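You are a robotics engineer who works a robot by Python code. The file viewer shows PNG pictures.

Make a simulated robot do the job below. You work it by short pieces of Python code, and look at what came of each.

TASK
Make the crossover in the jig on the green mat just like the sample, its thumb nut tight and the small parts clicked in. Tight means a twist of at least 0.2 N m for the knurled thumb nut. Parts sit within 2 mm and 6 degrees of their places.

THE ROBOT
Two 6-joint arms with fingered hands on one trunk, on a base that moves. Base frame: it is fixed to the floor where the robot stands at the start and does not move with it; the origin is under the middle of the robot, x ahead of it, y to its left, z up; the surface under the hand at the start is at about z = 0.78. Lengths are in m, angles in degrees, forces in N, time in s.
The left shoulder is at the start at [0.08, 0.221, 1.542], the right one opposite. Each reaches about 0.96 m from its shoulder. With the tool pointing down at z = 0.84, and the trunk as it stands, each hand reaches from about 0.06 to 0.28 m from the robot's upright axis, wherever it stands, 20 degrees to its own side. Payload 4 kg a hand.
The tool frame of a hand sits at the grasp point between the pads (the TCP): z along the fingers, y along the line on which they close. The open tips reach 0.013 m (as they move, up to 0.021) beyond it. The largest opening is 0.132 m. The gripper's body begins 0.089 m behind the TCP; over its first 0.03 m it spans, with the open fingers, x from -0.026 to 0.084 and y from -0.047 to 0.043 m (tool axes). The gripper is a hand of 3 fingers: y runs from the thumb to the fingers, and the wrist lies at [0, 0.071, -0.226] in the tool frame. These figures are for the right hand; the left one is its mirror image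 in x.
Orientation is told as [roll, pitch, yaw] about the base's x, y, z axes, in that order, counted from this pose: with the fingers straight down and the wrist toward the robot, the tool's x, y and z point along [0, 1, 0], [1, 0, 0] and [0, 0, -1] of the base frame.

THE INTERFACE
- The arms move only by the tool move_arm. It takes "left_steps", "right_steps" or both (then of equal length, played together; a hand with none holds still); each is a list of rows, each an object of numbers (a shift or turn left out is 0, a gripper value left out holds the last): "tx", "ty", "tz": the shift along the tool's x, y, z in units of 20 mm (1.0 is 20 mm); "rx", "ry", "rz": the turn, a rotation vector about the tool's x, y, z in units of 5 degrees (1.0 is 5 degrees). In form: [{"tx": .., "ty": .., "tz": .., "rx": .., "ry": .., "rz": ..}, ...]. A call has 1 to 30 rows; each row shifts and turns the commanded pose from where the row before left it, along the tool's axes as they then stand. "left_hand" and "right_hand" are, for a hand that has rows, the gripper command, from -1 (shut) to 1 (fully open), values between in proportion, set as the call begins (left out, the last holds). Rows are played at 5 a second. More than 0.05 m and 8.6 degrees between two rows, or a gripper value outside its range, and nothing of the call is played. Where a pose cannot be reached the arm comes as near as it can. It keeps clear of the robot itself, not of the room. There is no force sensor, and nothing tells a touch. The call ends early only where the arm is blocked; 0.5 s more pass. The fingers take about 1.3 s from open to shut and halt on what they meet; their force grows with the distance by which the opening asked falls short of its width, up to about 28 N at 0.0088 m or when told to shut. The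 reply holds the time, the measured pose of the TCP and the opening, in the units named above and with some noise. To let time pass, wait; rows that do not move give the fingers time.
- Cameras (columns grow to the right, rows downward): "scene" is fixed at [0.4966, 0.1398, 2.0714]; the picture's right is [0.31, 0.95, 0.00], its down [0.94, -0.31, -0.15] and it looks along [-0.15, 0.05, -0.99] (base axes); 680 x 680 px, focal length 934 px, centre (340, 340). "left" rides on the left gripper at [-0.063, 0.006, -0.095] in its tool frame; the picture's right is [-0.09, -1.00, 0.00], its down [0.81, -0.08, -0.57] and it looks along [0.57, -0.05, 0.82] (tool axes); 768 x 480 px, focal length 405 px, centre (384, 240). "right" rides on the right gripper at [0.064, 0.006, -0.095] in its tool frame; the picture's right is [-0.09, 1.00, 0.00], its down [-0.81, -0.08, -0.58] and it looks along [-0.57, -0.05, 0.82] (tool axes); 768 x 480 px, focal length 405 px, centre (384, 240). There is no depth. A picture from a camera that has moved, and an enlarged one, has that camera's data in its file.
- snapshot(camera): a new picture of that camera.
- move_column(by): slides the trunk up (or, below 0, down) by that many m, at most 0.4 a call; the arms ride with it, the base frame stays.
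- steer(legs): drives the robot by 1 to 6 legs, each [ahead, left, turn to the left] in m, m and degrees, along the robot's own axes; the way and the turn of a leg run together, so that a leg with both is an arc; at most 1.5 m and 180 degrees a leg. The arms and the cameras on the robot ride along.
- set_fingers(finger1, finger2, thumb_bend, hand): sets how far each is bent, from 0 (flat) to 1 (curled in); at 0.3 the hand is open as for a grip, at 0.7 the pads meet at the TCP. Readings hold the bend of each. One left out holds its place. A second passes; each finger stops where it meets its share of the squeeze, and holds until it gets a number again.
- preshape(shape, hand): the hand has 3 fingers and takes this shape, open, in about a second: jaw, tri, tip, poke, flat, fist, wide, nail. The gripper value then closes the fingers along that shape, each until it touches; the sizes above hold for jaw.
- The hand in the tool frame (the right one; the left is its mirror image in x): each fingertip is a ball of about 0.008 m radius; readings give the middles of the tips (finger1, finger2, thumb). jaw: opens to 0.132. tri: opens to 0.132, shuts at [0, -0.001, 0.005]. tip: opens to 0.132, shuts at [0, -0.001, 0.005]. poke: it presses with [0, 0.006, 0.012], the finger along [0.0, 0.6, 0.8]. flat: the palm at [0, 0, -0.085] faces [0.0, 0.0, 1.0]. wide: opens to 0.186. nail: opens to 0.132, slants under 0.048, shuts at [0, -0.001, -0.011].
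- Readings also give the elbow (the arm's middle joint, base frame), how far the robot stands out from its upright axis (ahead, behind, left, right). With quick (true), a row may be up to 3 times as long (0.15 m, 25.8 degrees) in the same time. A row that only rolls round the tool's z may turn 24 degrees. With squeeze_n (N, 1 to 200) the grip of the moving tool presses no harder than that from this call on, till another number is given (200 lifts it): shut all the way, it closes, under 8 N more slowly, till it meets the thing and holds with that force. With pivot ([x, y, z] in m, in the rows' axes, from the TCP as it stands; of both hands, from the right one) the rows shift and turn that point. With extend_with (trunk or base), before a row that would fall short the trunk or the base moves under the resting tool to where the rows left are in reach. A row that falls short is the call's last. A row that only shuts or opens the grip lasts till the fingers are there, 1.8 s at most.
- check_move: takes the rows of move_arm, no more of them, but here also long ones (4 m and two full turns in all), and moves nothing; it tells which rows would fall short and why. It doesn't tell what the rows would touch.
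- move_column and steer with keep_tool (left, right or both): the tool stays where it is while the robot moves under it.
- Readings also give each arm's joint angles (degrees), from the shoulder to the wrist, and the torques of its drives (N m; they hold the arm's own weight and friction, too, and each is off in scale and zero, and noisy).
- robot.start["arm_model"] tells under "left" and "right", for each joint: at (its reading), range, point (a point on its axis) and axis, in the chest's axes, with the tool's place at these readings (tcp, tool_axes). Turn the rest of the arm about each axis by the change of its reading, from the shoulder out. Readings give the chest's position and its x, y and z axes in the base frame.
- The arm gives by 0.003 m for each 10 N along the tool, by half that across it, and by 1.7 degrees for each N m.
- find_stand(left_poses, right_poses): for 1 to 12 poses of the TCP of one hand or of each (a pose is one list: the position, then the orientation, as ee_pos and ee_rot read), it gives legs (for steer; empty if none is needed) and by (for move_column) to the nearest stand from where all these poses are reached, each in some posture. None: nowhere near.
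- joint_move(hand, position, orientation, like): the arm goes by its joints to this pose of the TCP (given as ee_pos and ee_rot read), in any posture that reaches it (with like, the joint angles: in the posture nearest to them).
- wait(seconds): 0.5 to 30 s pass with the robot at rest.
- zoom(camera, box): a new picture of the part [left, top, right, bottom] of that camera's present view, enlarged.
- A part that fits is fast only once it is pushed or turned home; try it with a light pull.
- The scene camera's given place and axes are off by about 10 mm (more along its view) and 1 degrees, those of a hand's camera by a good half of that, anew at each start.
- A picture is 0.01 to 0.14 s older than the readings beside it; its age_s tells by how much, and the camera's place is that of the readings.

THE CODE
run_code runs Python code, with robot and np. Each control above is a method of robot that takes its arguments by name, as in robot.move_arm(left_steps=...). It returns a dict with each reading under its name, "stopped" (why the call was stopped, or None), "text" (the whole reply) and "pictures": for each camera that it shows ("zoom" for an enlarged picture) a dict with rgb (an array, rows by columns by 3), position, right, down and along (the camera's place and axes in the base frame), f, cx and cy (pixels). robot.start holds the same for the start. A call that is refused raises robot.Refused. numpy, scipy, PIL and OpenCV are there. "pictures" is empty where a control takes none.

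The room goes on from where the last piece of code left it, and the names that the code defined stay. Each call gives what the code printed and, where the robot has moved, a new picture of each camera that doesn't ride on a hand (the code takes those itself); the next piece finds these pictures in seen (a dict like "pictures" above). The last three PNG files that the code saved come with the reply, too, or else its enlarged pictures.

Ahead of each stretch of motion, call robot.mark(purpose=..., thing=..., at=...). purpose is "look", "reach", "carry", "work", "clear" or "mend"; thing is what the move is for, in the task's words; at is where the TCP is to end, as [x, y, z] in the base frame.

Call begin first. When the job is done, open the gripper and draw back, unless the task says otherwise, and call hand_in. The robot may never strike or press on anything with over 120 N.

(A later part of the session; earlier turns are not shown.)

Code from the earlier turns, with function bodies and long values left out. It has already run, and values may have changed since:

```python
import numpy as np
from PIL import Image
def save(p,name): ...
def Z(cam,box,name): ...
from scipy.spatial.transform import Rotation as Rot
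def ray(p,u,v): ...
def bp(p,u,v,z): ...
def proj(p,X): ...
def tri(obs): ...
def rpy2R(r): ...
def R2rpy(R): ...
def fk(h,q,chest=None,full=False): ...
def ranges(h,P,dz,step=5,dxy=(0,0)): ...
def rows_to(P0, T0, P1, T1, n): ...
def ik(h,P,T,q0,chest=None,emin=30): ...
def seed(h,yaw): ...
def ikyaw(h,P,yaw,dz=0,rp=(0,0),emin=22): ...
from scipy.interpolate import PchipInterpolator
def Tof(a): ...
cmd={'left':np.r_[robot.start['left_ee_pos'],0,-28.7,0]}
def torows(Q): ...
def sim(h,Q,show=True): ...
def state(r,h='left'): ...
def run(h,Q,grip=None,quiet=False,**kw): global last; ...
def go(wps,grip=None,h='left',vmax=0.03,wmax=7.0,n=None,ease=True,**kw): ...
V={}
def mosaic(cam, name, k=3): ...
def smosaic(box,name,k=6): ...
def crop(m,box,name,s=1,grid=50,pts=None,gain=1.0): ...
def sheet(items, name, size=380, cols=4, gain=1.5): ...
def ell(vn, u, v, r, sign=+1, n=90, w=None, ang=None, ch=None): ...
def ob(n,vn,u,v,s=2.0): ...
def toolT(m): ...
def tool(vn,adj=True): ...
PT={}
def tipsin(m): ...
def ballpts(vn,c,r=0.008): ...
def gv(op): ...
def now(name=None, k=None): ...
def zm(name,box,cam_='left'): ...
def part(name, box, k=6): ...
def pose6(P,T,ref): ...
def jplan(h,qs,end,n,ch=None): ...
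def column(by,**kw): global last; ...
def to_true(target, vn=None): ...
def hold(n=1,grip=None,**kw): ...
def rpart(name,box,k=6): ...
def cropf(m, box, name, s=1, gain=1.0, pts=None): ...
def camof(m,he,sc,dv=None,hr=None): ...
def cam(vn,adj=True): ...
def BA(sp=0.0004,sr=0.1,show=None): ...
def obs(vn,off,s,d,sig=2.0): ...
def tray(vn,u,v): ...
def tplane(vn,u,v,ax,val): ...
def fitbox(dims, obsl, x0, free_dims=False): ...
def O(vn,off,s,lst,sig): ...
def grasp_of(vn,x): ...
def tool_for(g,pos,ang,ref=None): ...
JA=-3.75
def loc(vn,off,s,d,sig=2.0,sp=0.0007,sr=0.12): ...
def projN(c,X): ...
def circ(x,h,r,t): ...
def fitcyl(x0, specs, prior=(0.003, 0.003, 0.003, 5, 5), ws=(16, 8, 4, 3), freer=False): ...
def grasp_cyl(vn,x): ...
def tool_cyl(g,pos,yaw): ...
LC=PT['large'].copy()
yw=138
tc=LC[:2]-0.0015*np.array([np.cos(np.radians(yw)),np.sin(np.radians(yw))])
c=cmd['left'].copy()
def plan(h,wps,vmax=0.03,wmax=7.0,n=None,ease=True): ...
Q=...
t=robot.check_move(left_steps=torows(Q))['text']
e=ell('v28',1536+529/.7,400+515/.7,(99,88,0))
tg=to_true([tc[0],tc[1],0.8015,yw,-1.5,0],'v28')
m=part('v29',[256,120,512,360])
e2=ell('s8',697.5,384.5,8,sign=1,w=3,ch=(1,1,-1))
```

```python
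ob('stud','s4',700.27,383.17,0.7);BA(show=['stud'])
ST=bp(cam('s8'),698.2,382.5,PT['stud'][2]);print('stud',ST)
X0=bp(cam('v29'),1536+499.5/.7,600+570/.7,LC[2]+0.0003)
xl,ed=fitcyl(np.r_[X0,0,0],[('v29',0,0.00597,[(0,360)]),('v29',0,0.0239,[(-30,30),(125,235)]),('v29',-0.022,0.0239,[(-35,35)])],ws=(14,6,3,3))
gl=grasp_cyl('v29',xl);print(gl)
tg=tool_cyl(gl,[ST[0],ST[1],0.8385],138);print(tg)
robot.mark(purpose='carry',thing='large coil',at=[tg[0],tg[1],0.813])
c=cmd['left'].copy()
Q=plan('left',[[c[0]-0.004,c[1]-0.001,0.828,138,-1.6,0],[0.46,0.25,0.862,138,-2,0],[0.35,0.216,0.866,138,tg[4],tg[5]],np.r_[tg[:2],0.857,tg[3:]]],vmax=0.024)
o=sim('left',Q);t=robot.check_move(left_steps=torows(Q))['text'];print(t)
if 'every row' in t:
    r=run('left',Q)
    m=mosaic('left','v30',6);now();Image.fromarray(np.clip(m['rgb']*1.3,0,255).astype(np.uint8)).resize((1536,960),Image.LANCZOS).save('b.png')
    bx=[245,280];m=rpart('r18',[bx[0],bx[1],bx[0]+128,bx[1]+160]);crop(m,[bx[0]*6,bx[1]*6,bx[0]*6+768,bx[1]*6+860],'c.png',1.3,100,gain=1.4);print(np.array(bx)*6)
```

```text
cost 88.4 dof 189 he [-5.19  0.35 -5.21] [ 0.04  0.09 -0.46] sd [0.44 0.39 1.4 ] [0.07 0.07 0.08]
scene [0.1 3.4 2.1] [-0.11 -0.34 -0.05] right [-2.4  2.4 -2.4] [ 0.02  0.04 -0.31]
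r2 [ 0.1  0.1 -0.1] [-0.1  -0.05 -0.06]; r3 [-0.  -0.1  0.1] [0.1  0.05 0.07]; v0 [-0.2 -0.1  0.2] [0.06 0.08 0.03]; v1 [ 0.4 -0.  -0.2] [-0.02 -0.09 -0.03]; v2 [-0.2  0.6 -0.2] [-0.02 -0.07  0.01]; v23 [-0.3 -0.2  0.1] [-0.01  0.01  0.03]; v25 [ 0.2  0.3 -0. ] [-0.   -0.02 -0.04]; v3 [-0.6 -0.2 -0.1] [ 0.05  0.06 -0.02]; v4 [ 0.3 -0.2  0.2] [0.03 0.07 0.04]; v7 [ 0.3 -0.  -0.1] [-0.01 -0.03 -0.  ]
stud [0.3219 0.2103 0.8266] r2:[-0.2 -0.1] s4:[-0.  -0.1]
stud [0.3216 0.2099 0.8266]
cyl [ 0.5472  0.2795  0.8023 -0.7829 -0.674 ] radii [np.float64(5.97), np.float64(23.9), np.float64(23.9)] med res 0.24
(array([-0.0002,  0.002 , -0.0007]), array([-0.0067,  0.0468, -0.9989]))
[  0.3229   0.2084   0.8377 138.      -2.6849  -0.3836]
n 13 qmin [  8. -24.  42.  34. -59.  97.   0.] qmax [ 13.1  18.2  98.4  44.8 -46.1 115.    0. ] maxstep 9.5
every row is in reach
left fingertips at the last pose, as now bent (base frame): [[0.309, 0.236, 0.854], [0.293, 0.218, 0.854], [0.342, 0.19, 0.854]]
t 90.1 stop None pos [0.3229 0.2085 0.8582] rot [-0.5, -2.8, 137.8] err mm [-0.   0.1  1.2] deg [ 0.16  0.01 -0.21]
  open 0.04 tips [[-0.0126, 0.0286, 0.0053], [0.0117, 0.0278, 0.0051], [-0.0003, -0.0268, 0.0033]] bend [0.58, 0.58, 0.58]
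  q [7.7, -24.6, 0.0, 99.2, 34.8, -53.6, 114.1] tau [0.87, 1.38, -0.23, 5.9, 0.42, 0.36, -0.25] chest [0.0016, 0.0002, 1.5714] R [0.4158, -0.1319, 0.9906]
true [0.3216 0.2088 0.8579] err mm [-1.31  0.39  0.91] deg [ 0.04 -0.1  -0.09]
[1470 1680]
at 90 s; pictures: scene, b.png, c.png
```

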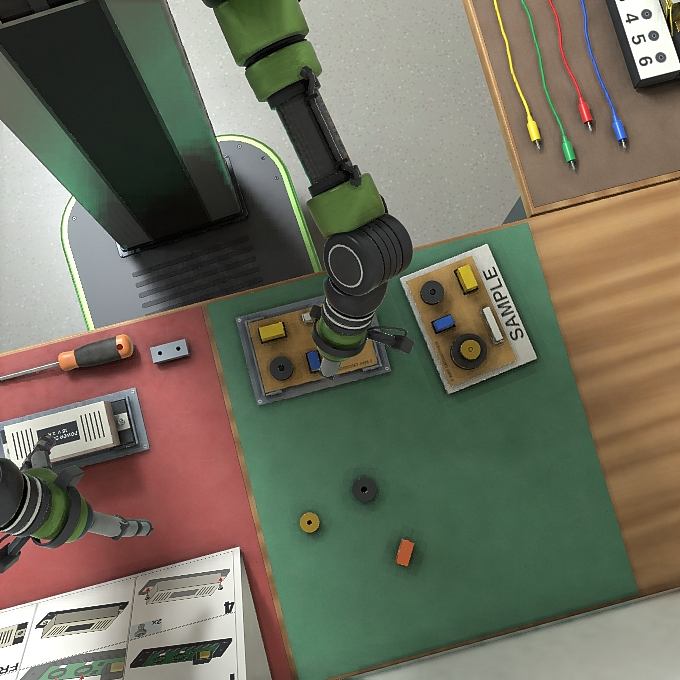

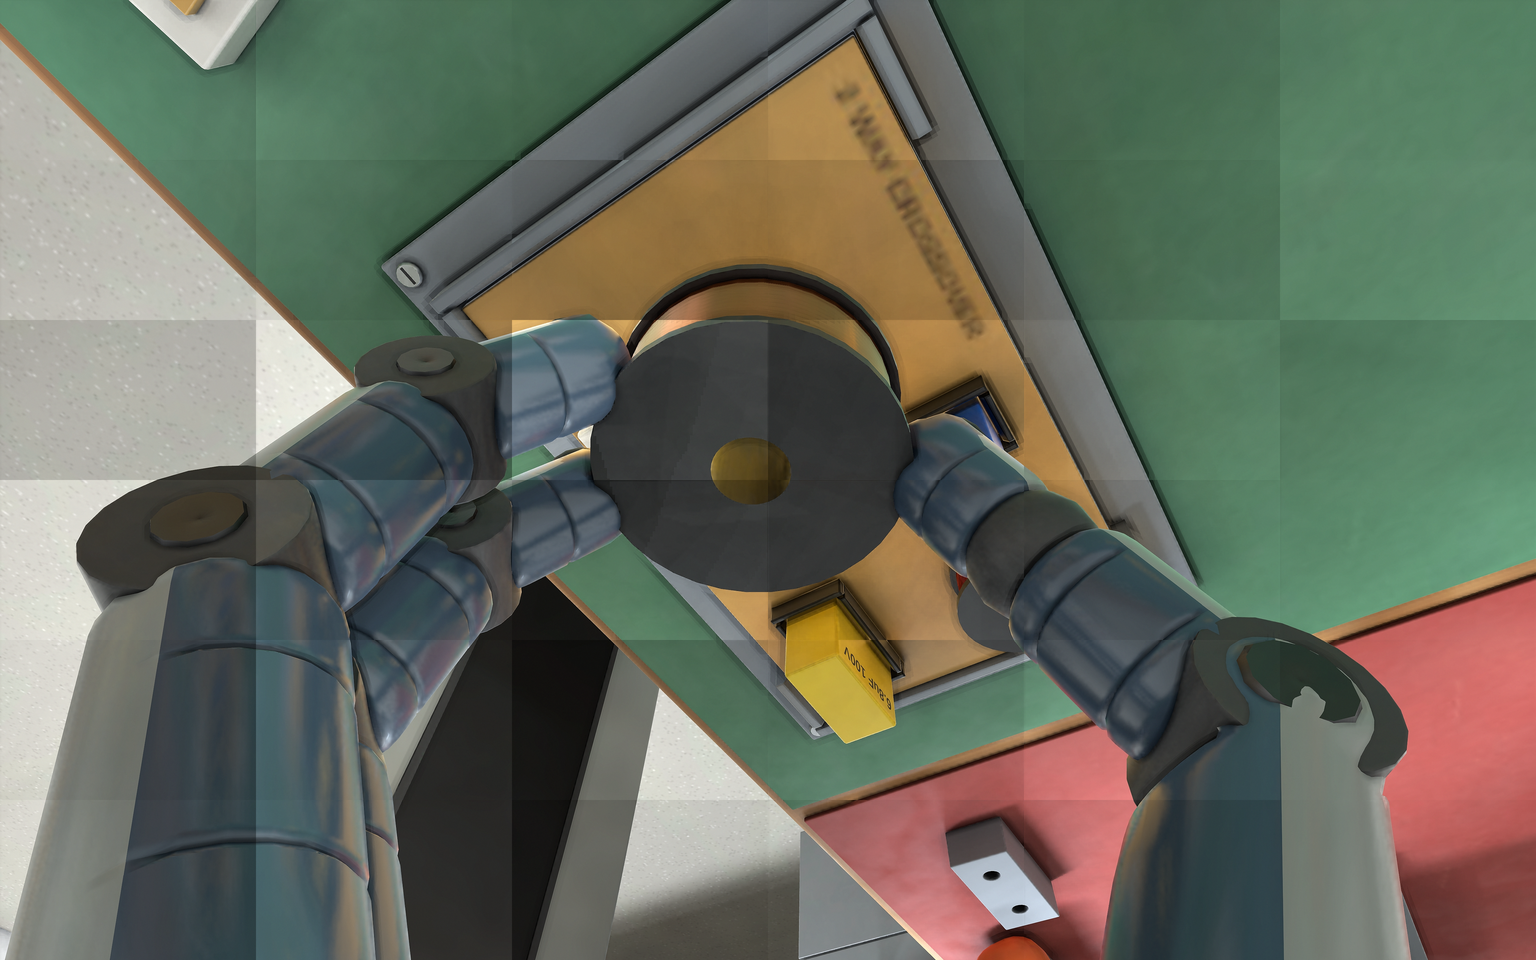

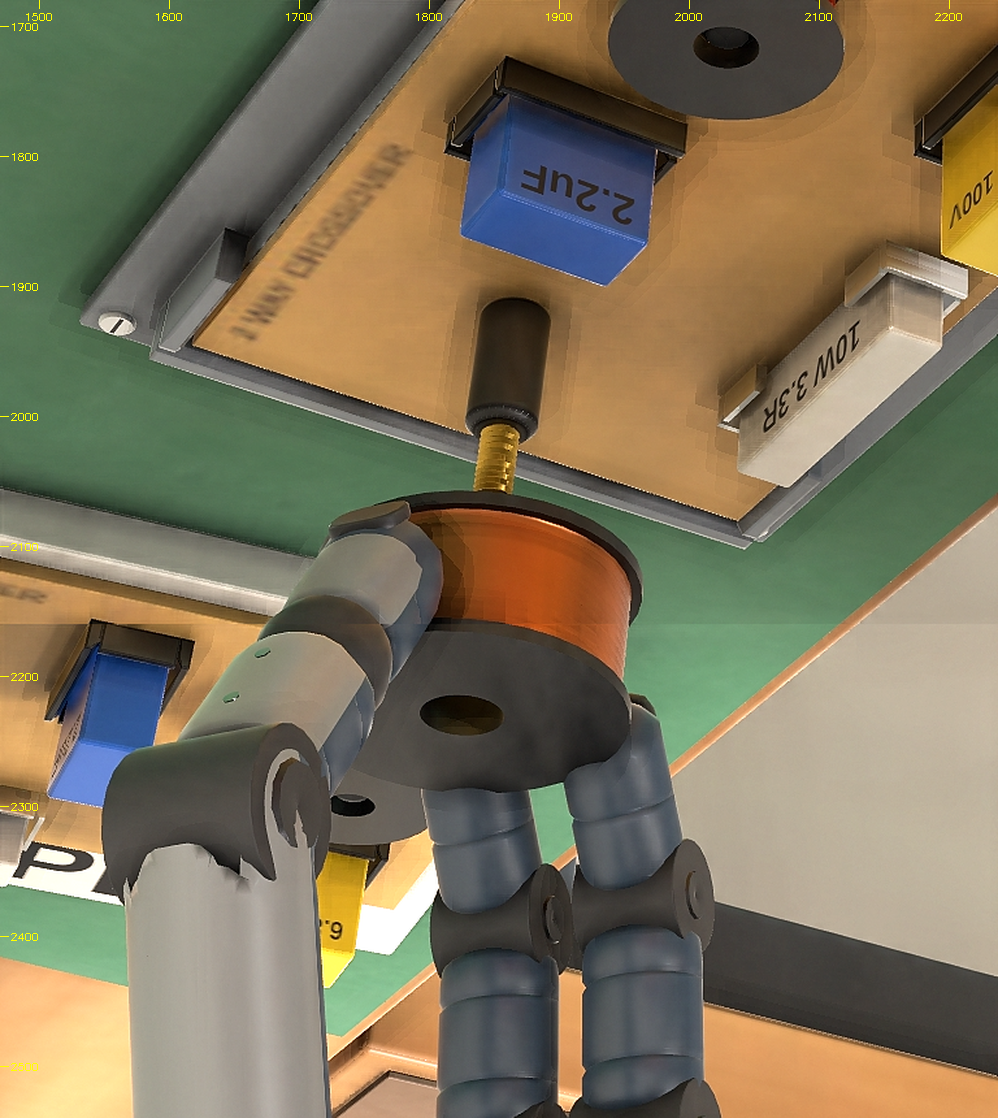

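```python
BS=ST-PT['stud'];print(BS)
for n in list(PT):
    if n[0]=='h' and not n.endswith('_'): PT[n+'_']=PT[n]+BS
PT['stud_']=ST.copy()
names=['scMP','hbPP_','hbPM_','hyPP_','hyMP_','hyPM_','sb2']
sheet([('v30',*proj(cam('v30'),PT[n]),75,[proj(cam('v30'),PT[n])]) for n in names],'a.png',size=375,gain=1.8)
loc('r18',(1470,1680),1.3,dict(scPP=(117,325),hbPP_=(445,152),hbMM_=(686,155),hrPM_=(885,271),hrMM_=(967,298),hrPP_=(718,426),hyPP_=(914,154)),1.5)
```

```text
[-0.0003 -0.0004  0.    ]
r18 dv [-0.32 -0.24  0.17] [-0.02  0.04  0.06] res [-0.3 -0.2  0.   0.1 -0.6  0.4  1.2 -1.5  0.2 -0.3 -0.5  0.4  0.2  1.1]
at 90 s; pictures: a.png
```

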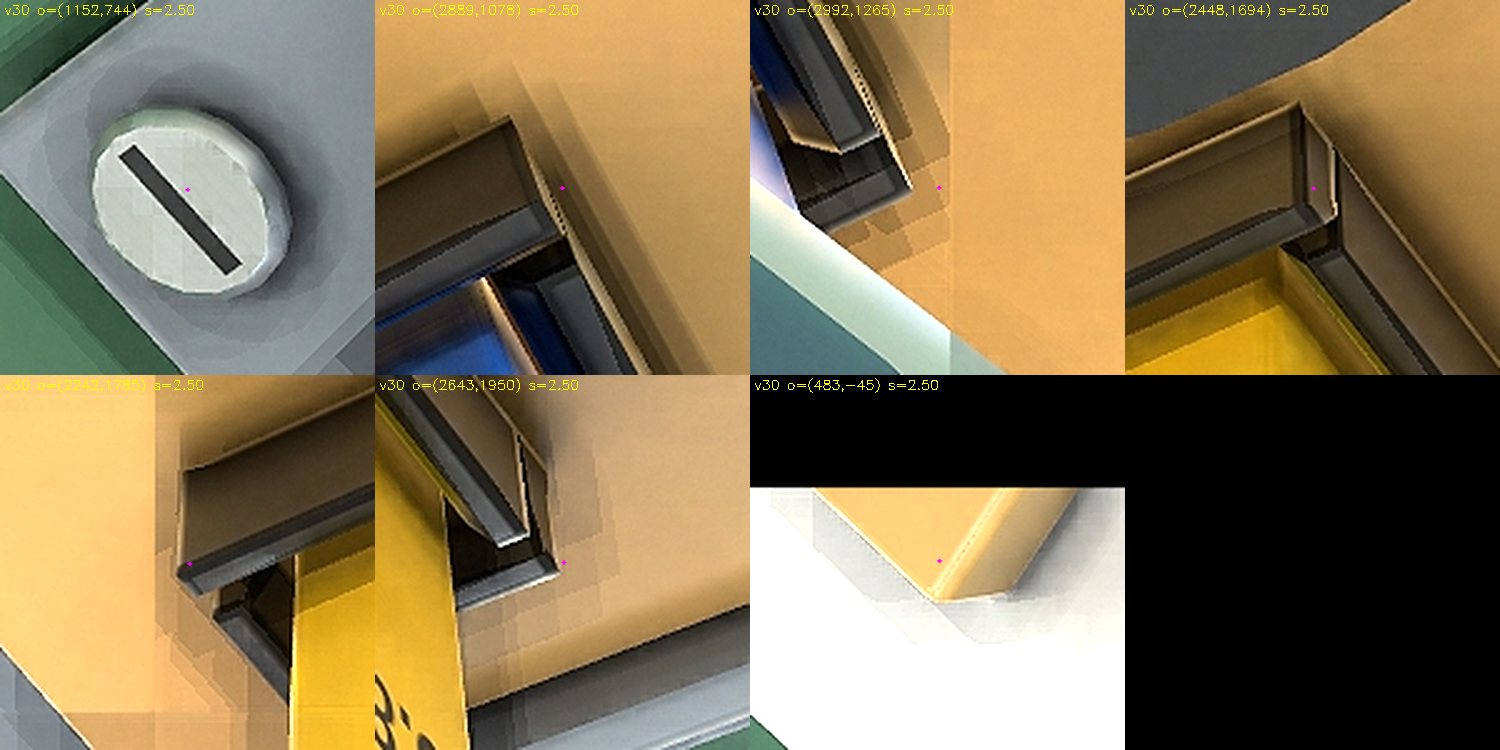

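```python
def tl(o,u,v,s=2.5): return (o[0]+(u%375)/s,o[1]+(v%375)/s)
loc('v30',(0,0),1,dict(scMP=tl((1152,744),180.5,210),hbPP_=tl((2889,1078),541,202),hbPM_=tl((2992,1265),913,186),hyPP_=tl((2448,1694),1310,204),hyMP_=tl((2245,1785),178,573),hyPM_=tl((2643,1950),560,573),sb2=tl((483,-45),933,601)),2.5)
X0=tri([(cam('v30'),751*3,471*3),(cam('r18'),1470+462/1.3,1680+715/1.3)]);print(X0)
xl,ed=fitcyl(np.r_[X0[0],0,0],[('v30',0,0.00597,[(0,360)]),('v30',0,0.0239,[(-30,30),(125,235)]),('v30',-0.022,0.0239,[(-35,35)]),('r18',0,0.00597,[(0,360)]),('r18',-0.022,0.0239,[(0,60)])],ws=(14,6,3,3))
gl=grasp_cyl('v30',xl);print(gl,ST,tool('v30')[0],cmd['left'])
print(to_true(tool_cyl(gl,[ST[0],ST[1],0.814],138),'v30'))
```

```text
v30 dv [0.65 0.12 0.19] [ 0.04 -0.08 -0.14] res [-0.1  0.5  0.4 -0.6  1.4  1.6 -0.9 -1.1 -0.5  0.1 -0.5 -0.6  0.1 -0.2]
(array([0.3212, 0.2105, 0.8589]), [array([-0.6,  0.7]), array([-0.2, -0.1])])
cyl [0.3212 0.2104 0.859  0.05   0.0551] radii [np.float64(5.97), np.float64(23.9), np.float64(23.9), np.float64(5.97), np.float64(23.9)] med res 0.25
(array([-0.0004,  0.0019, -0.0008]), array([-0.0097,  0.0441, -0.999 ])) [0.3216 0.2099 0.8266] [0.3223 0.2089 0.8581] [  0.3229   0.2084   0.857  138.      -2.6849  -0.3836]
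[  0.3234   0.2079   0.812  138.2172  -2.6105  -0.3836]
at 90 s; pictures: none, as the robot has not moved
```

```python
def boxd(p,c,ang,dims):
    q=np.abs(Rot.from_euler('z',-ang,degrees=True).apply(p-np.array(c)))-np.array(dims)/2
    return np.linalg.norm(np.maximum(q,0),axis=-1)+np.minimum(q.max(-1),0)
BOX=dict(blue=([0.3344,0.160,0.803],JA,[0.024,0.013,0.021]),res=([0.274,0.190,0.799],JA,[0.010,0.048,0.014]),clip=([0.274,0.190,0.795],JA,[0.0145,0.0525,0.005]),yel=([0.2775,0.118,0.8035],JA,[0.016,0.032,0.024]))
def clear(a,s):
    T=Tof(a[3:]);out={}
    for nm,x,sg in [('f1',-0.012,1),('f2',0.012,1),('th',0,-1)]:
        k=np.array([[x,sg*s,0.005],[x,sg*(s+0.0145),-0.011],[x,sg*(s*0.75+0.031),-0.042]]);u=np.linspace(0,1,12)[:,None]
        p=np.vstack([k[0]+u*(k[1]-k[0]),k[1]+u*(k[2]-k[1])]);rad=np.r_[np.linspace(.008,.0095,12),np.linspace(.0095,.011,12)]
        p=a[:3]+p@T.T
        for b,v in BOX.items():
            d=(boxd(p,*v)-rad).min()
            if d<0.008: out[nm+'-'+b]=round(d*1000,1)
    return out
c=to_true(tool_cyl(gl,[ST[0],ST[1],0.814],138),'v30');zs=c[2]
for y in [132,135,138,141]:
    a=tool_cyl(gl,[ST[0],ST[1],0.8138],y);print(y,clear(a,0.028),clear(a,0.035))
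```

```text
132 {'th-blue': np.float64(4.7)} {'th-blue': np.float64(2.3)}
135 {'f2-res': np.float64(7.2), 'th-blue': np.float64(6.5)} {'f2-res': np.float64(6.6), 'th-blue': np.float64(4.6)}
138 {'f2-res': np.float64(6.1)} {'f2-res': np.float64(4.8), 'f2-clip': np.float64(7.1), 'th-blue': np.float64(7.0)}
141 {'f2-res': np.float64(5.1), 'f2-clip': np.float64(7.6)} {'f2-res': np.float64(3.2), 'f2-clip': np.float64(6.0)}
at 90 s; pictures: none, as the robot has not moved
```

```python
c[3]=138.0
Q=[cmd['left'].copy()]+[np.r_[c[:2],zs+dz,c[3:]] for dz in [0.040,0.032,0.026,0.022,0.019,0.016,0.013]]
r=run('left',Q);P,T=now()
if (P[2]+r['left_ee_pos'][2])/2-cmd['left'][2]<0.003:
    r=run('left',[cmd['left'].copy()]+[np.r_[c[:2],zs+dz,c[3:]] for dz in [0.008,0.003,-0.001,-0.004]])
m=part('v31',[256,120,512,360]);crop(m,[1536,600,3072,2160],'a.png',0.7,100,gain=1.5)
m=rpart('r19',[bx[0],bx[1],bx[0]+128,bx[1]+160]);crop(m,[bx[0]*6,bx[1]*6,bx[0]*6+768,bx[1]*6+860],'c.png',1.3,100,gain=1.4)
```

```text
t 91.8 stop None pos [0.3232 0.2088 0.8265] rot [-0.4, -2.8, 137.9] err mm [-0.2  0.9  1.5] deg [ 0.14  0.13 -0.1 ]
  open 0.04 tips [[-0.0126, 0.0286, 0.0053], [0.0117, 0.0278, 0.0051], [-0.0003, -0.0268, 0.0033]] bend [0.58, 0.58, 0.58]
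  q [7.7, -22.7, 0.0, 92.2, 37.1, -49.5, 110.4] tau [1.02, 1.52, -0.19, 5.53, 0.23, 0.34, -0.28] chest [0.0018, 0.0002, 1.5714] R [0.4159, -0.1319, 0.9906]
true [0.323  0.2093 0.827 ] err mm [-0.34  1.41  1.91] deg [ 0.06 -0.01 -0.14]
t 92.9 stop None pos [0.3228 0.2079 0.8129] rot [-0.7, -2.7, 137.8] err mm [-0.6  0.   4.9] deg [ 0.29 -0.15 -0.21]
  open 0.0403 tips [[-0.0126, 0.0286, 0.0053], [0.0117, 0.0278, 0.0051], [-0.0003, -0.0268, 0.0033]] bend [0.58, 0.58, 0.58]
  q [7.3, -21.5, 0.0, 88.7, 38.4, -47.4, 108.6] tau [0.5, 0.34, -0.19, 2.76, 0.25, 0.11, -0.22] chest [0.0003, 0.0001, 1.5716] R [0.4166, -0.1323, 0.9913]
v31 true [0.3236 0.2078 0.8121] err mm [ 0.22 -0.13  4.06] deg [ 0.1  -0.17 -0.13]
at 93 s; pictures: scene, a.png, c.png
```

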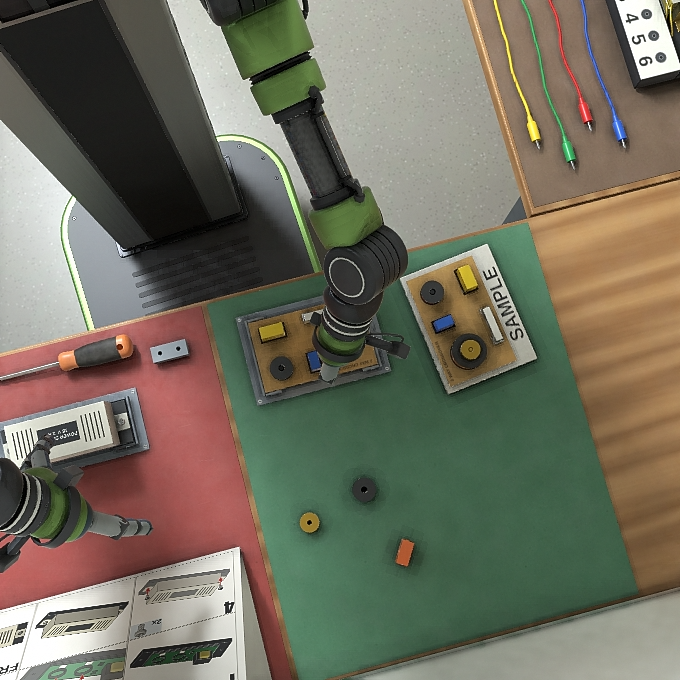

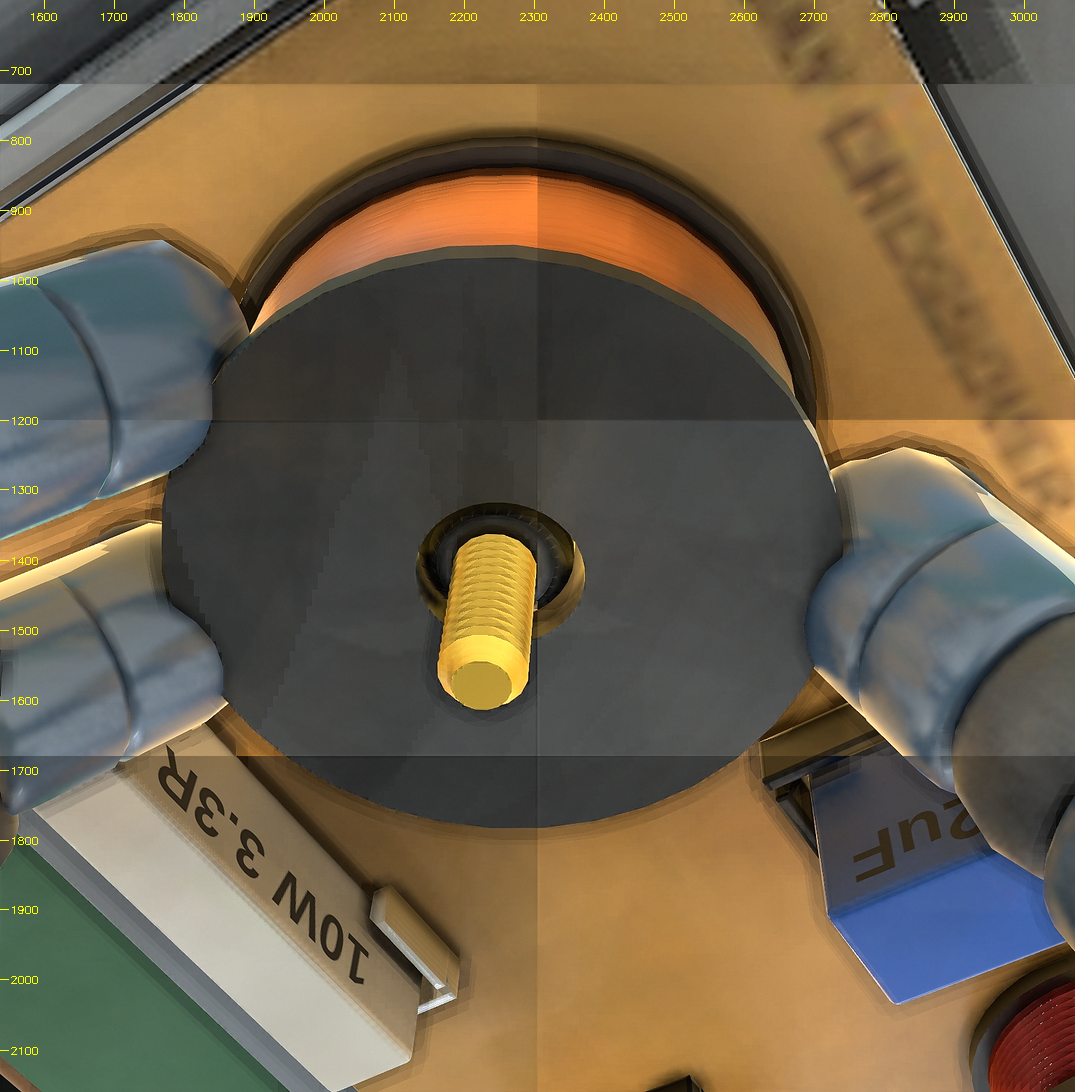

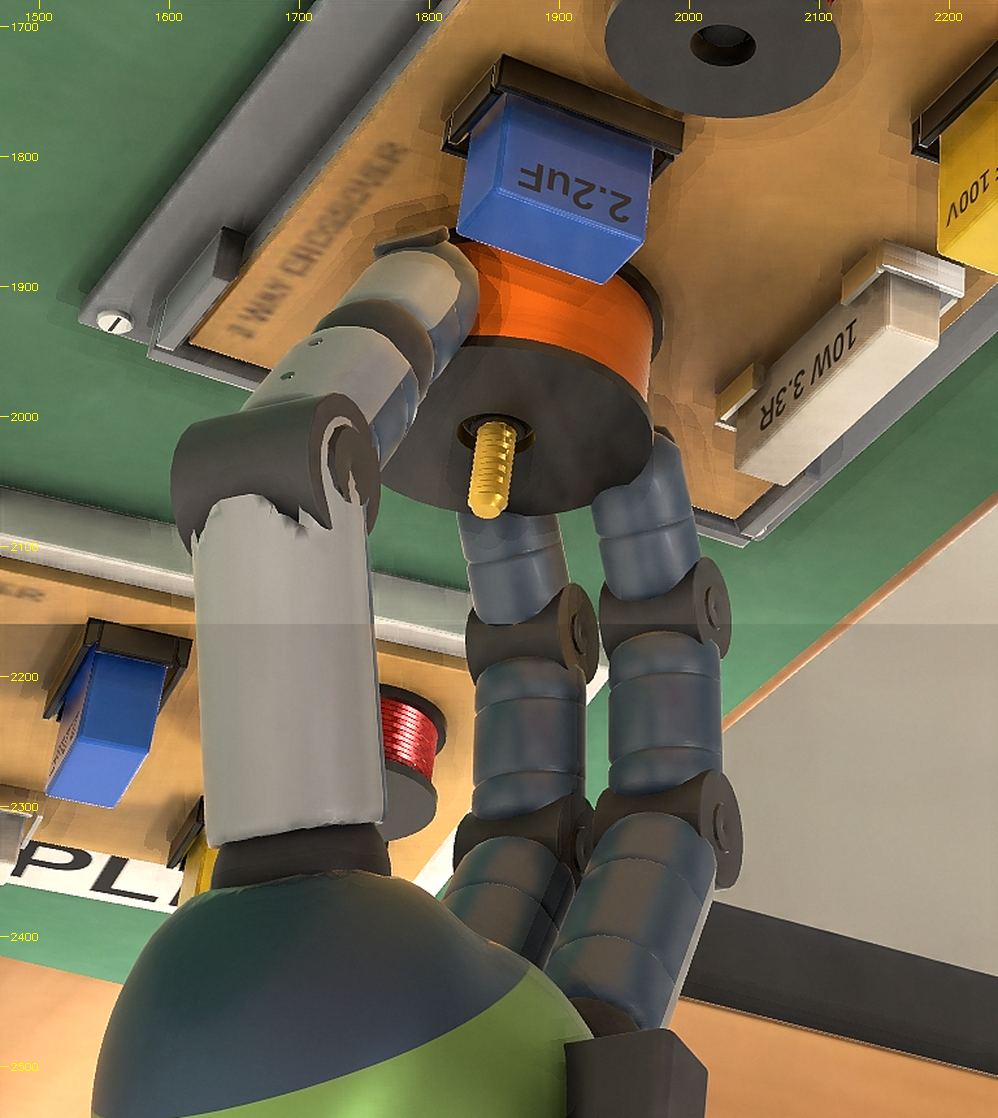

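```python
robot.mark(purpose='clear',thing='large coil',at=[0.323,0.208,0.85])
c=cmd['left'].copy();c[2]=0.8115
r=run('left',[cmd['left'].copy(),c,c,c],grip=gv(0.055))
NC=PT['nut'].copy();print(NC);yw=142
tc=NC[:2]-0.0028*np.array([np.cos(np.radians(yw)),np.sin(np.radians(yw))])
c=cmd['left'].copy()
Q=plan('left',[[c[0],c[1],0.838,c[3],-2.6,0],[0.35,0.195,0.86,139,-2.6,0],[0.50,0.105,0.85,141,-2.6,0],[tc[0],tc[1],0.822,yw,-2.6,0]],vmax=0.026)
o=sim('left',Q);t=robot.check_move(left_steps=torows(Q+[np.r_[tc,0.795,yw,-2.6,0]]))['text'];print(t);print(ikyaw('left',[tc[0],tc[1],0.795],yw,0.028,(-2.6,0)))
if 'every row' in t and r['left_opening']>0.05:
    k=3;run('left',Q[:k+1],quiet=True)
    robot.mark(purpose='reach',thing='thumb nut',at=[tc[0],tc[1],0.795])
    r=run('left',Q[k:],grip=gv(0.040))
    m=part('v32',[256,60,512,380]);crop(m,[1800,600,2800,1600],'a.png',1,100,gain=1.3,pts=[proj(cam('v32'),NC)])
    s5=smosaic([230,275,456,501],'s9');crop(s5,[30,50,1000,800],'b.png',1.2,100,gain=1.2,pts=[proj(cam('s9'),PT[k]) for k in PT if k[-1]=='_'])
    m=rpart('r20',[bx[0],bx[1],bx[0]+128,bx[1]+160]);crop(m,[bx[0]*6,bx[1]*6,bx[0]*6+768,bx[1]*6+860],'c.png',1.3,100,gain=1.4)
```

```text
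t 94.0 stop None pos [0.3226 0.2069 0.8122] rot [-0.6, -2.7, 137.7] err mm [-0.8 -1.   0.7] deg [ 0.22 -0.08 -0.31]
  open 0.0554 tips [[-0.0121, 0.0356, 0.0044], [0.012, 0.0357, 0.0049], [0.0002, -0.0363, 0.0031]] bend [0.53, 0.54, 0.53]
  q [7.1, -21.7, 0.0, 89.0, 38.2, -47.5, 109.0] tau [0.56, 0.52, -0.36, 5.07, 0.22, 0.1, -0.2] chest [0.0005, 0.0001, 1.5712] R [0.4163, -0.1326, 0.9907]
[0.5393 0.0859 0.7928]
n 13 qmin [-13. -23.  53.  24. -53. 109.   0.] qmax [  7.8  14.   96.7  38.4 -35.4 140.3   0. ] maxstep 8.7
every row is in reach
left fingertips at the last pose, as now bent (base frame): [[0.521, 0.115, 0.792], [0.506, 0.096, 0.792], [0.569, 0.062, 0.791]]
(array([-13.6,  16.9,   0. ,  43.5,  30.9, -29.4, 132.6]), np.float64(0.0))
t 97.8 stop None pos [0.5426 0.0841 0.8228] rot [-0.1, -2.7, 141.9] err mm [ 1.1 -0.   0.8] deg [ 0.14  0.02 -0.1 ]
  open 0.0403 tips [[-0.0118, 0.027, 0.0053], [0.0123, 0.0268, 0.0052], [0.0001, -0.0286, 0.0039]] bend [0.58, 0.58, 0.58]
  q [-13.7, 12.8, 0.0, 55.5, 24.9, -36.1, 139.6] tau [0.99, 13.41, -0.27, 4.91, 0.12, 0.52, -0.25] chest [0.0026, -0.0004, 1.5721] R [0.4162, -0.1328, 0.9906]
v32 true [0.541  0.0847 0.8229] err mm [-0.49  0.52  0.89] deg [0.29 0.03 0.1 ]
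at 98 s; pictures: scene, a.png, b.png, c.png
```

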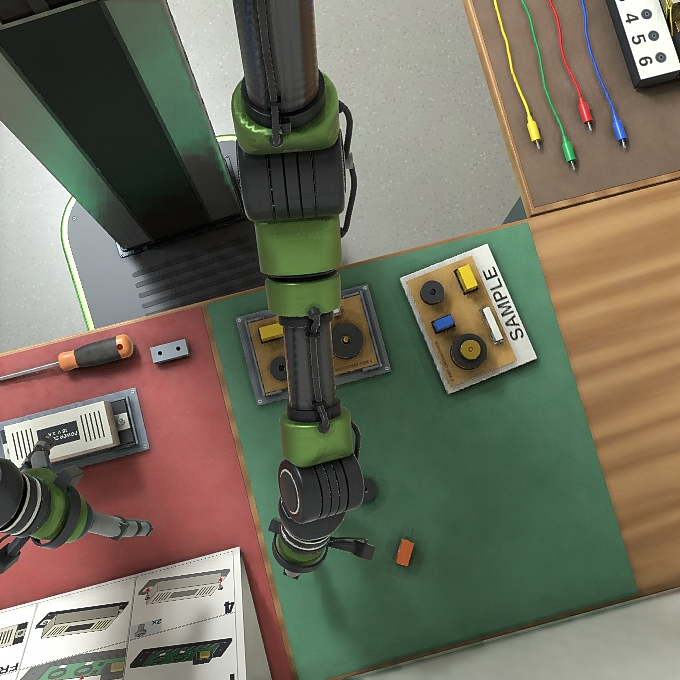

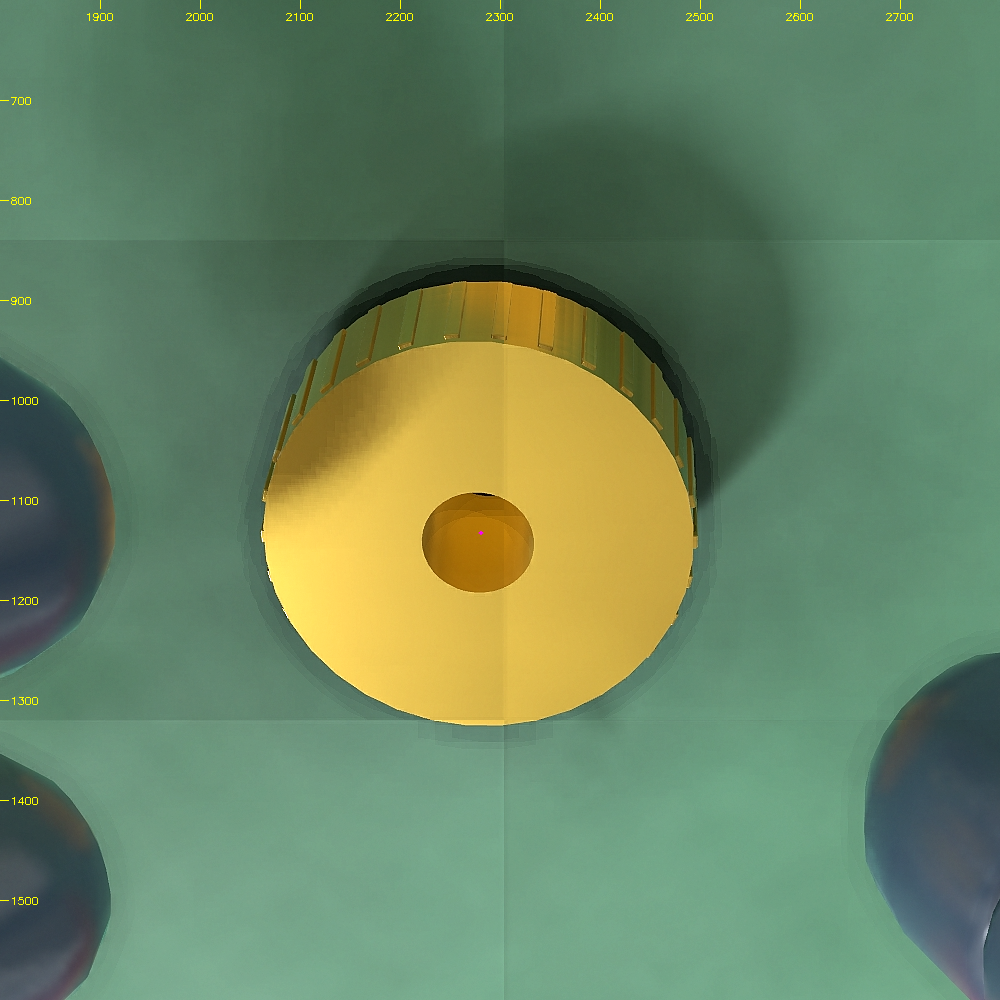

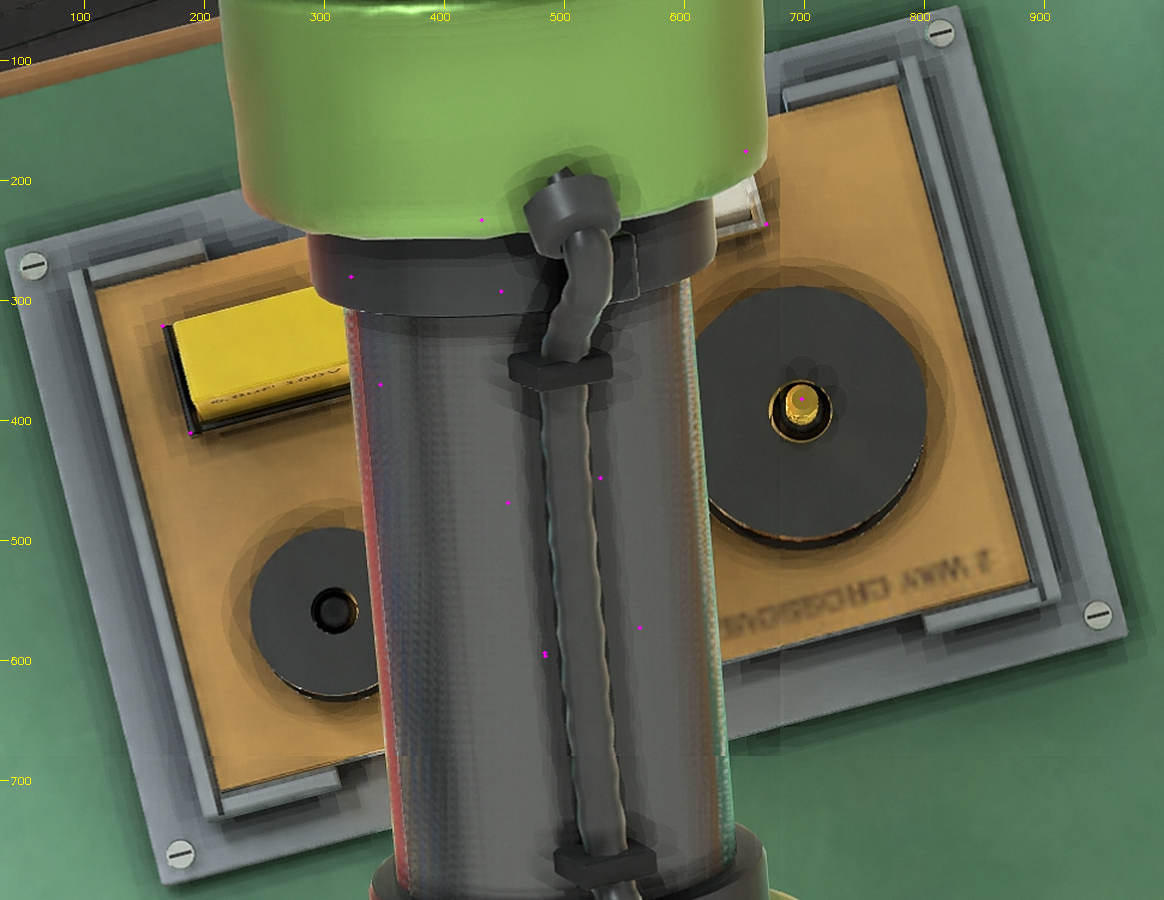

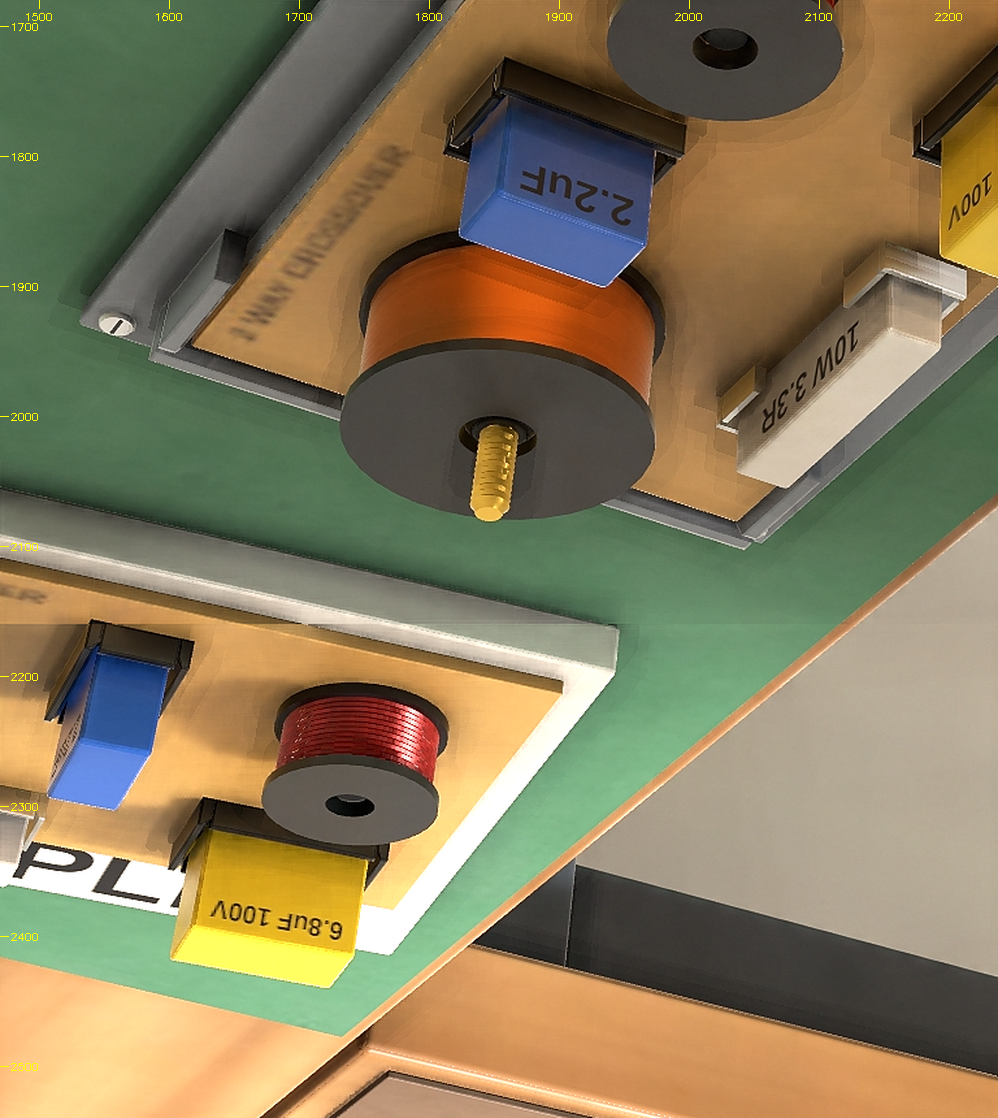

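```python
e=ell('v32',2278,1143,(56,50,0));print(e[:4])
loc('v32',(0,0),1,dict(nut=e[0]),1)
x,ed=fitcyl(np.r_[NC,0,0],[('v32',0,0.0034,[(0,360)]),('v32',0,0.013,[(0,360)]),('v32',-0.010,0.013,[(-30,30)])],prior=(1e-5,1e-5,1e-5,.01,.01),freer=True)
RN=0.013
crop(V['r2'],[300,1370,630,1630],'c.png',3,50,gain=1.8)
tg=to_true([tc[0],tc[1],0.7947,yw,-2.6,0],'v32');print(tg)
r=go([tg],vmax=0.009,quiet=True)
r=hold(1,-1,squeeze_n=16)
m=part('v33',[256,120,512,360]);crop(m,[1700,800,2900,1900],'b.png',0.9,100,gain=1.3,pts=[proj(cam('v33'),NC)])
```

```text
(array([2277.9832, 1142.5758]), array([ 99.7, 112.4]), 0.1, 90)
v32 dv [ 0.41  0.34 -0.27] [ 0.01 -0.01 -0.  ] res [ 0.  -0.1]
cyl [0.5393 0.0858 0.7928 0.0007 0.0002] radii [np.float64(3.37), np.float64(12.91), np.float64(12.53)] med res 0.24
[  0.5416   0.0833   0.7941 141.8911  -2.398    0.2223]
t 101.0 stop None pos [0.5413 0.0819 0.7941] rot [0.4, -2.6, 142.0] err mm [-0.3 -1.4  0. ] deg [-0.02  0.27  0.12]
  open 0.0198 tips [[-0.0125, 0.0152, 0.0033], [0.0116, 0.0156, 0.0047], [-0.0005, -0.0177, 0.0025]] bend [0.66, 0.66, 0.64]
  q [-13.6, 16.6, 0.0, 44.5, 31.0, -29.8, 132.9] tau [0.36, 13.08, -0.28, 3.86, -0.21, 0.13, -0.17] chest [0.0029, -0.0005, 1.572] R [0.4166, -0.1329, 0.9905]
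v33 true [0.5417 0.0838 0.7947] err mm [0.11 0.54 0.62] deg [-0.01  0.15  0.25]
at 101 s; pictures: scene, c.png, b.png
```

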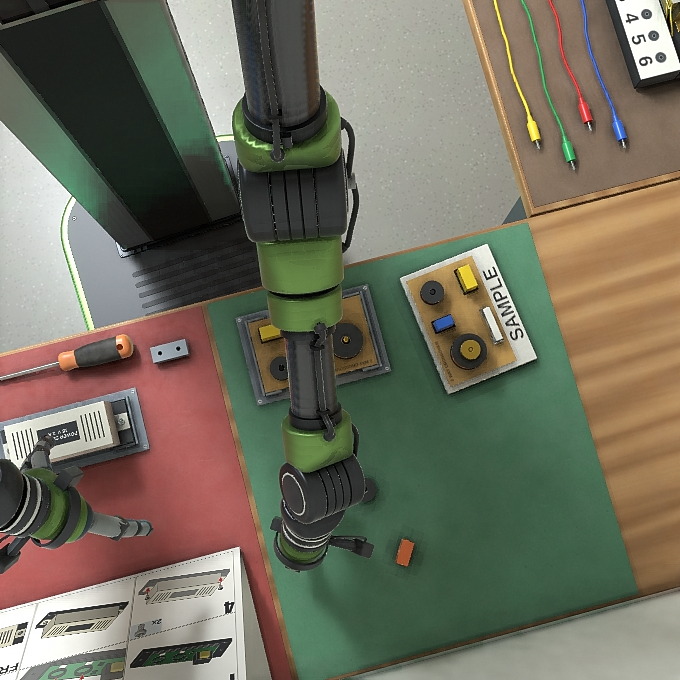

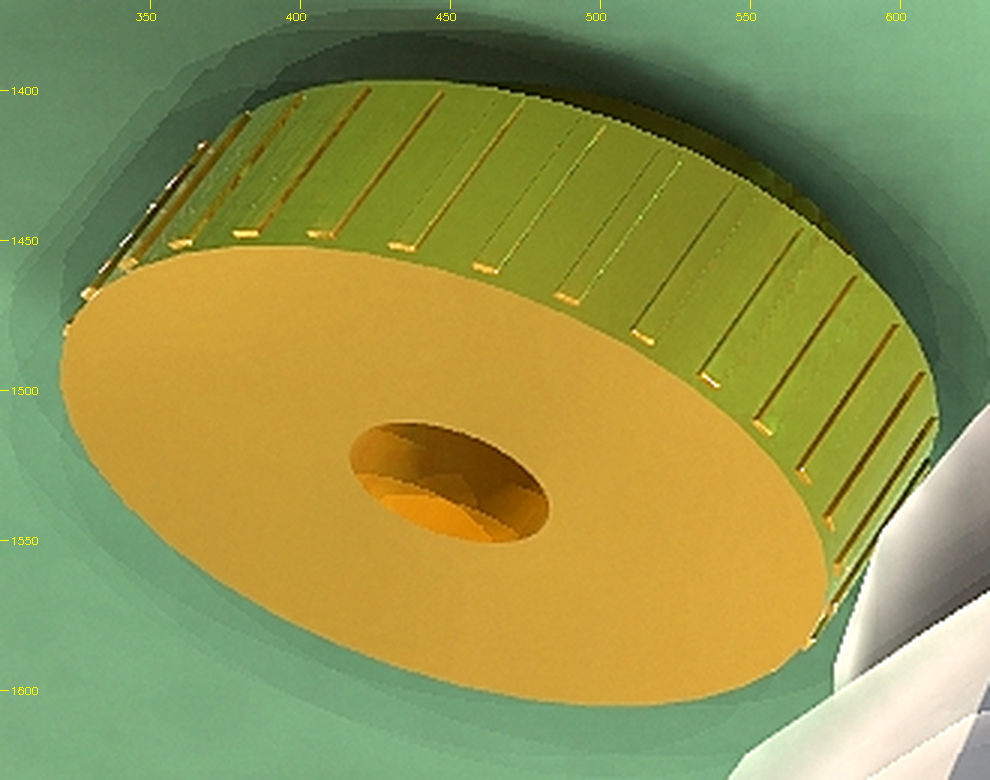

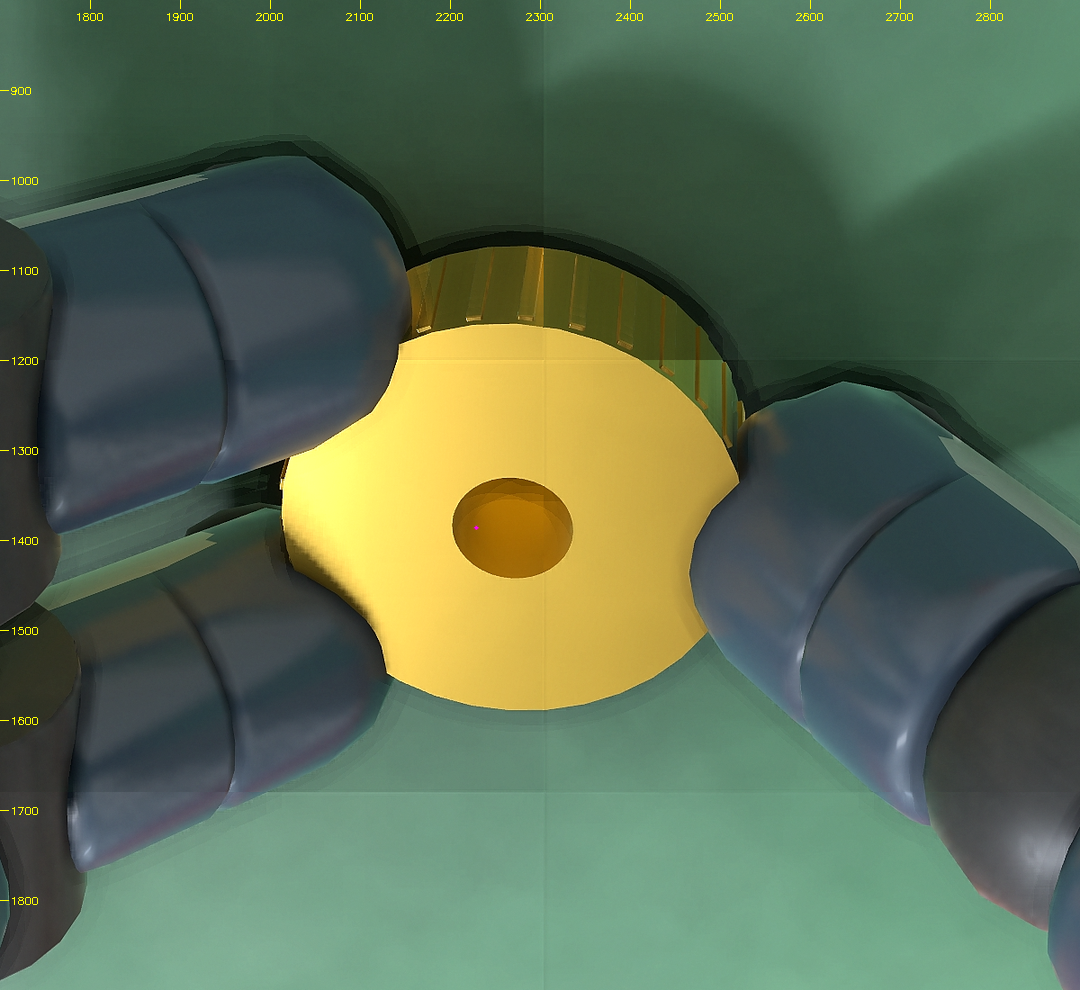

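```python
X0=bp(cam('v33'),1700+512.5/.9,800+527.5/.9,NC[2]+0.0003)
NS=lambda vn:[(vn,0,0.00337,[(0,360)]),(vn,0,0.01291,[(-20,25),(150,215)])]
xn,ed=fitcyl(np.r_[X0,0,0],NS('v33')+[('v33',-0.009,0.01291,[(-20,25)])],ws=(10,5,3,3))
gn=grasp_cyl('v33',xn);print(gn)
tg=tool_cyl(gn,[ST[0],ST[1],0.8445],160);print(tg)
robot.mark(purpose='carry',thing='thumb nut',at=[tg[0],tg[1],0.84])
c=cmd['left'].copy()
Q=plan('left',[[c[0]-0.004,c[1]+0.002,0.82,142,c[4],c[5]],[0.46,0.13,0.856,148,-2.6,0],[0.345,0.198,0.862,158,tg[4],tg[5]],tg],vmax=0.024)
o=sim('left',Q);t=robot.check_move(left_steps=torows(Q))['text'];print(t)
if 'every row' in t:
    r=run('left',Q)
    m=mosaic('left','v34',6);now();Image.fromarray(np.clip(m['rgb']*1.3,0,255).astype(np.uint8)).resize((1536,960),Image.LANCZOS).save('b.png')
    crop(m,[1700,700,2900,1800],'a.png',0.9,100,gain=1.3,pts=[proj(cam('v34'),ST)])
    m=rpart('r21',[bx[0],bx[1],bx[0]+128,bx[1]+160]);crop(m,[bx[0]*6,bx[1]*6,bx[0]*6+768,bx[1]*6+700],'c.png',1.6,100,gain=1.4)
```

```text
cyl [ 0.5413  0.0851  0.7934 -0.6575 -0.8877] radii [np.float64(3.37), np.float64(12.91), np.float64(12.91)] med res 0.2
(array([-0.0007,  0.0011,  0.0013]), array([ 0.0061,  0.063 , -0.998 ]))
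[  0.3224   0.2088   0.8458 160.      -3.6135   0.3496]
n 14 qmin [-13. -25.  42.  18. -44. 131.   0.] qmax [  2.9  17.6  98.1  32.5 -28.9 149.5   0. ] maxstep 9.6
every row is in reach
left fingertips at the last pose, as now bent (base frame): [[0.312, 0.225, 0.843], [0.304, 0.202, 0.843], [0.339, 0.202, 0.842]]
t 104.4 stop None pos [0.3212 0.2084 0.8466] rot [0.3, -3.5, 160.0] err mm [-1.2 -0.4  0.8] deg [ 0.01 -0.12 -0.  ]
  open 0.0192 tips [[-0.0124, 0.0161, 0.0051], [0.0116, 0.0156, 0.0047], [-0.0005, -0.0177, 0.0025]] bend [0.66, 0.66, 0.64]
  q [2.4, -25.4, 0.0, 97.6, 21.2, -39.9, 145.2] tau [0.48, -0.43, -0.31, 5.3, -0.08, 0.59, -0.1] chest [0.0009, 0.0, 1.5714] R [0.4163, -0.1326, 0.9907]
true [0.3206 0.2088 0.8468] err mm [-1.82  0.04  1.01] deg [ 0.   -0.12 -0.01]
at 104 s; pictures: scene, b.png, a.png, c.png
```

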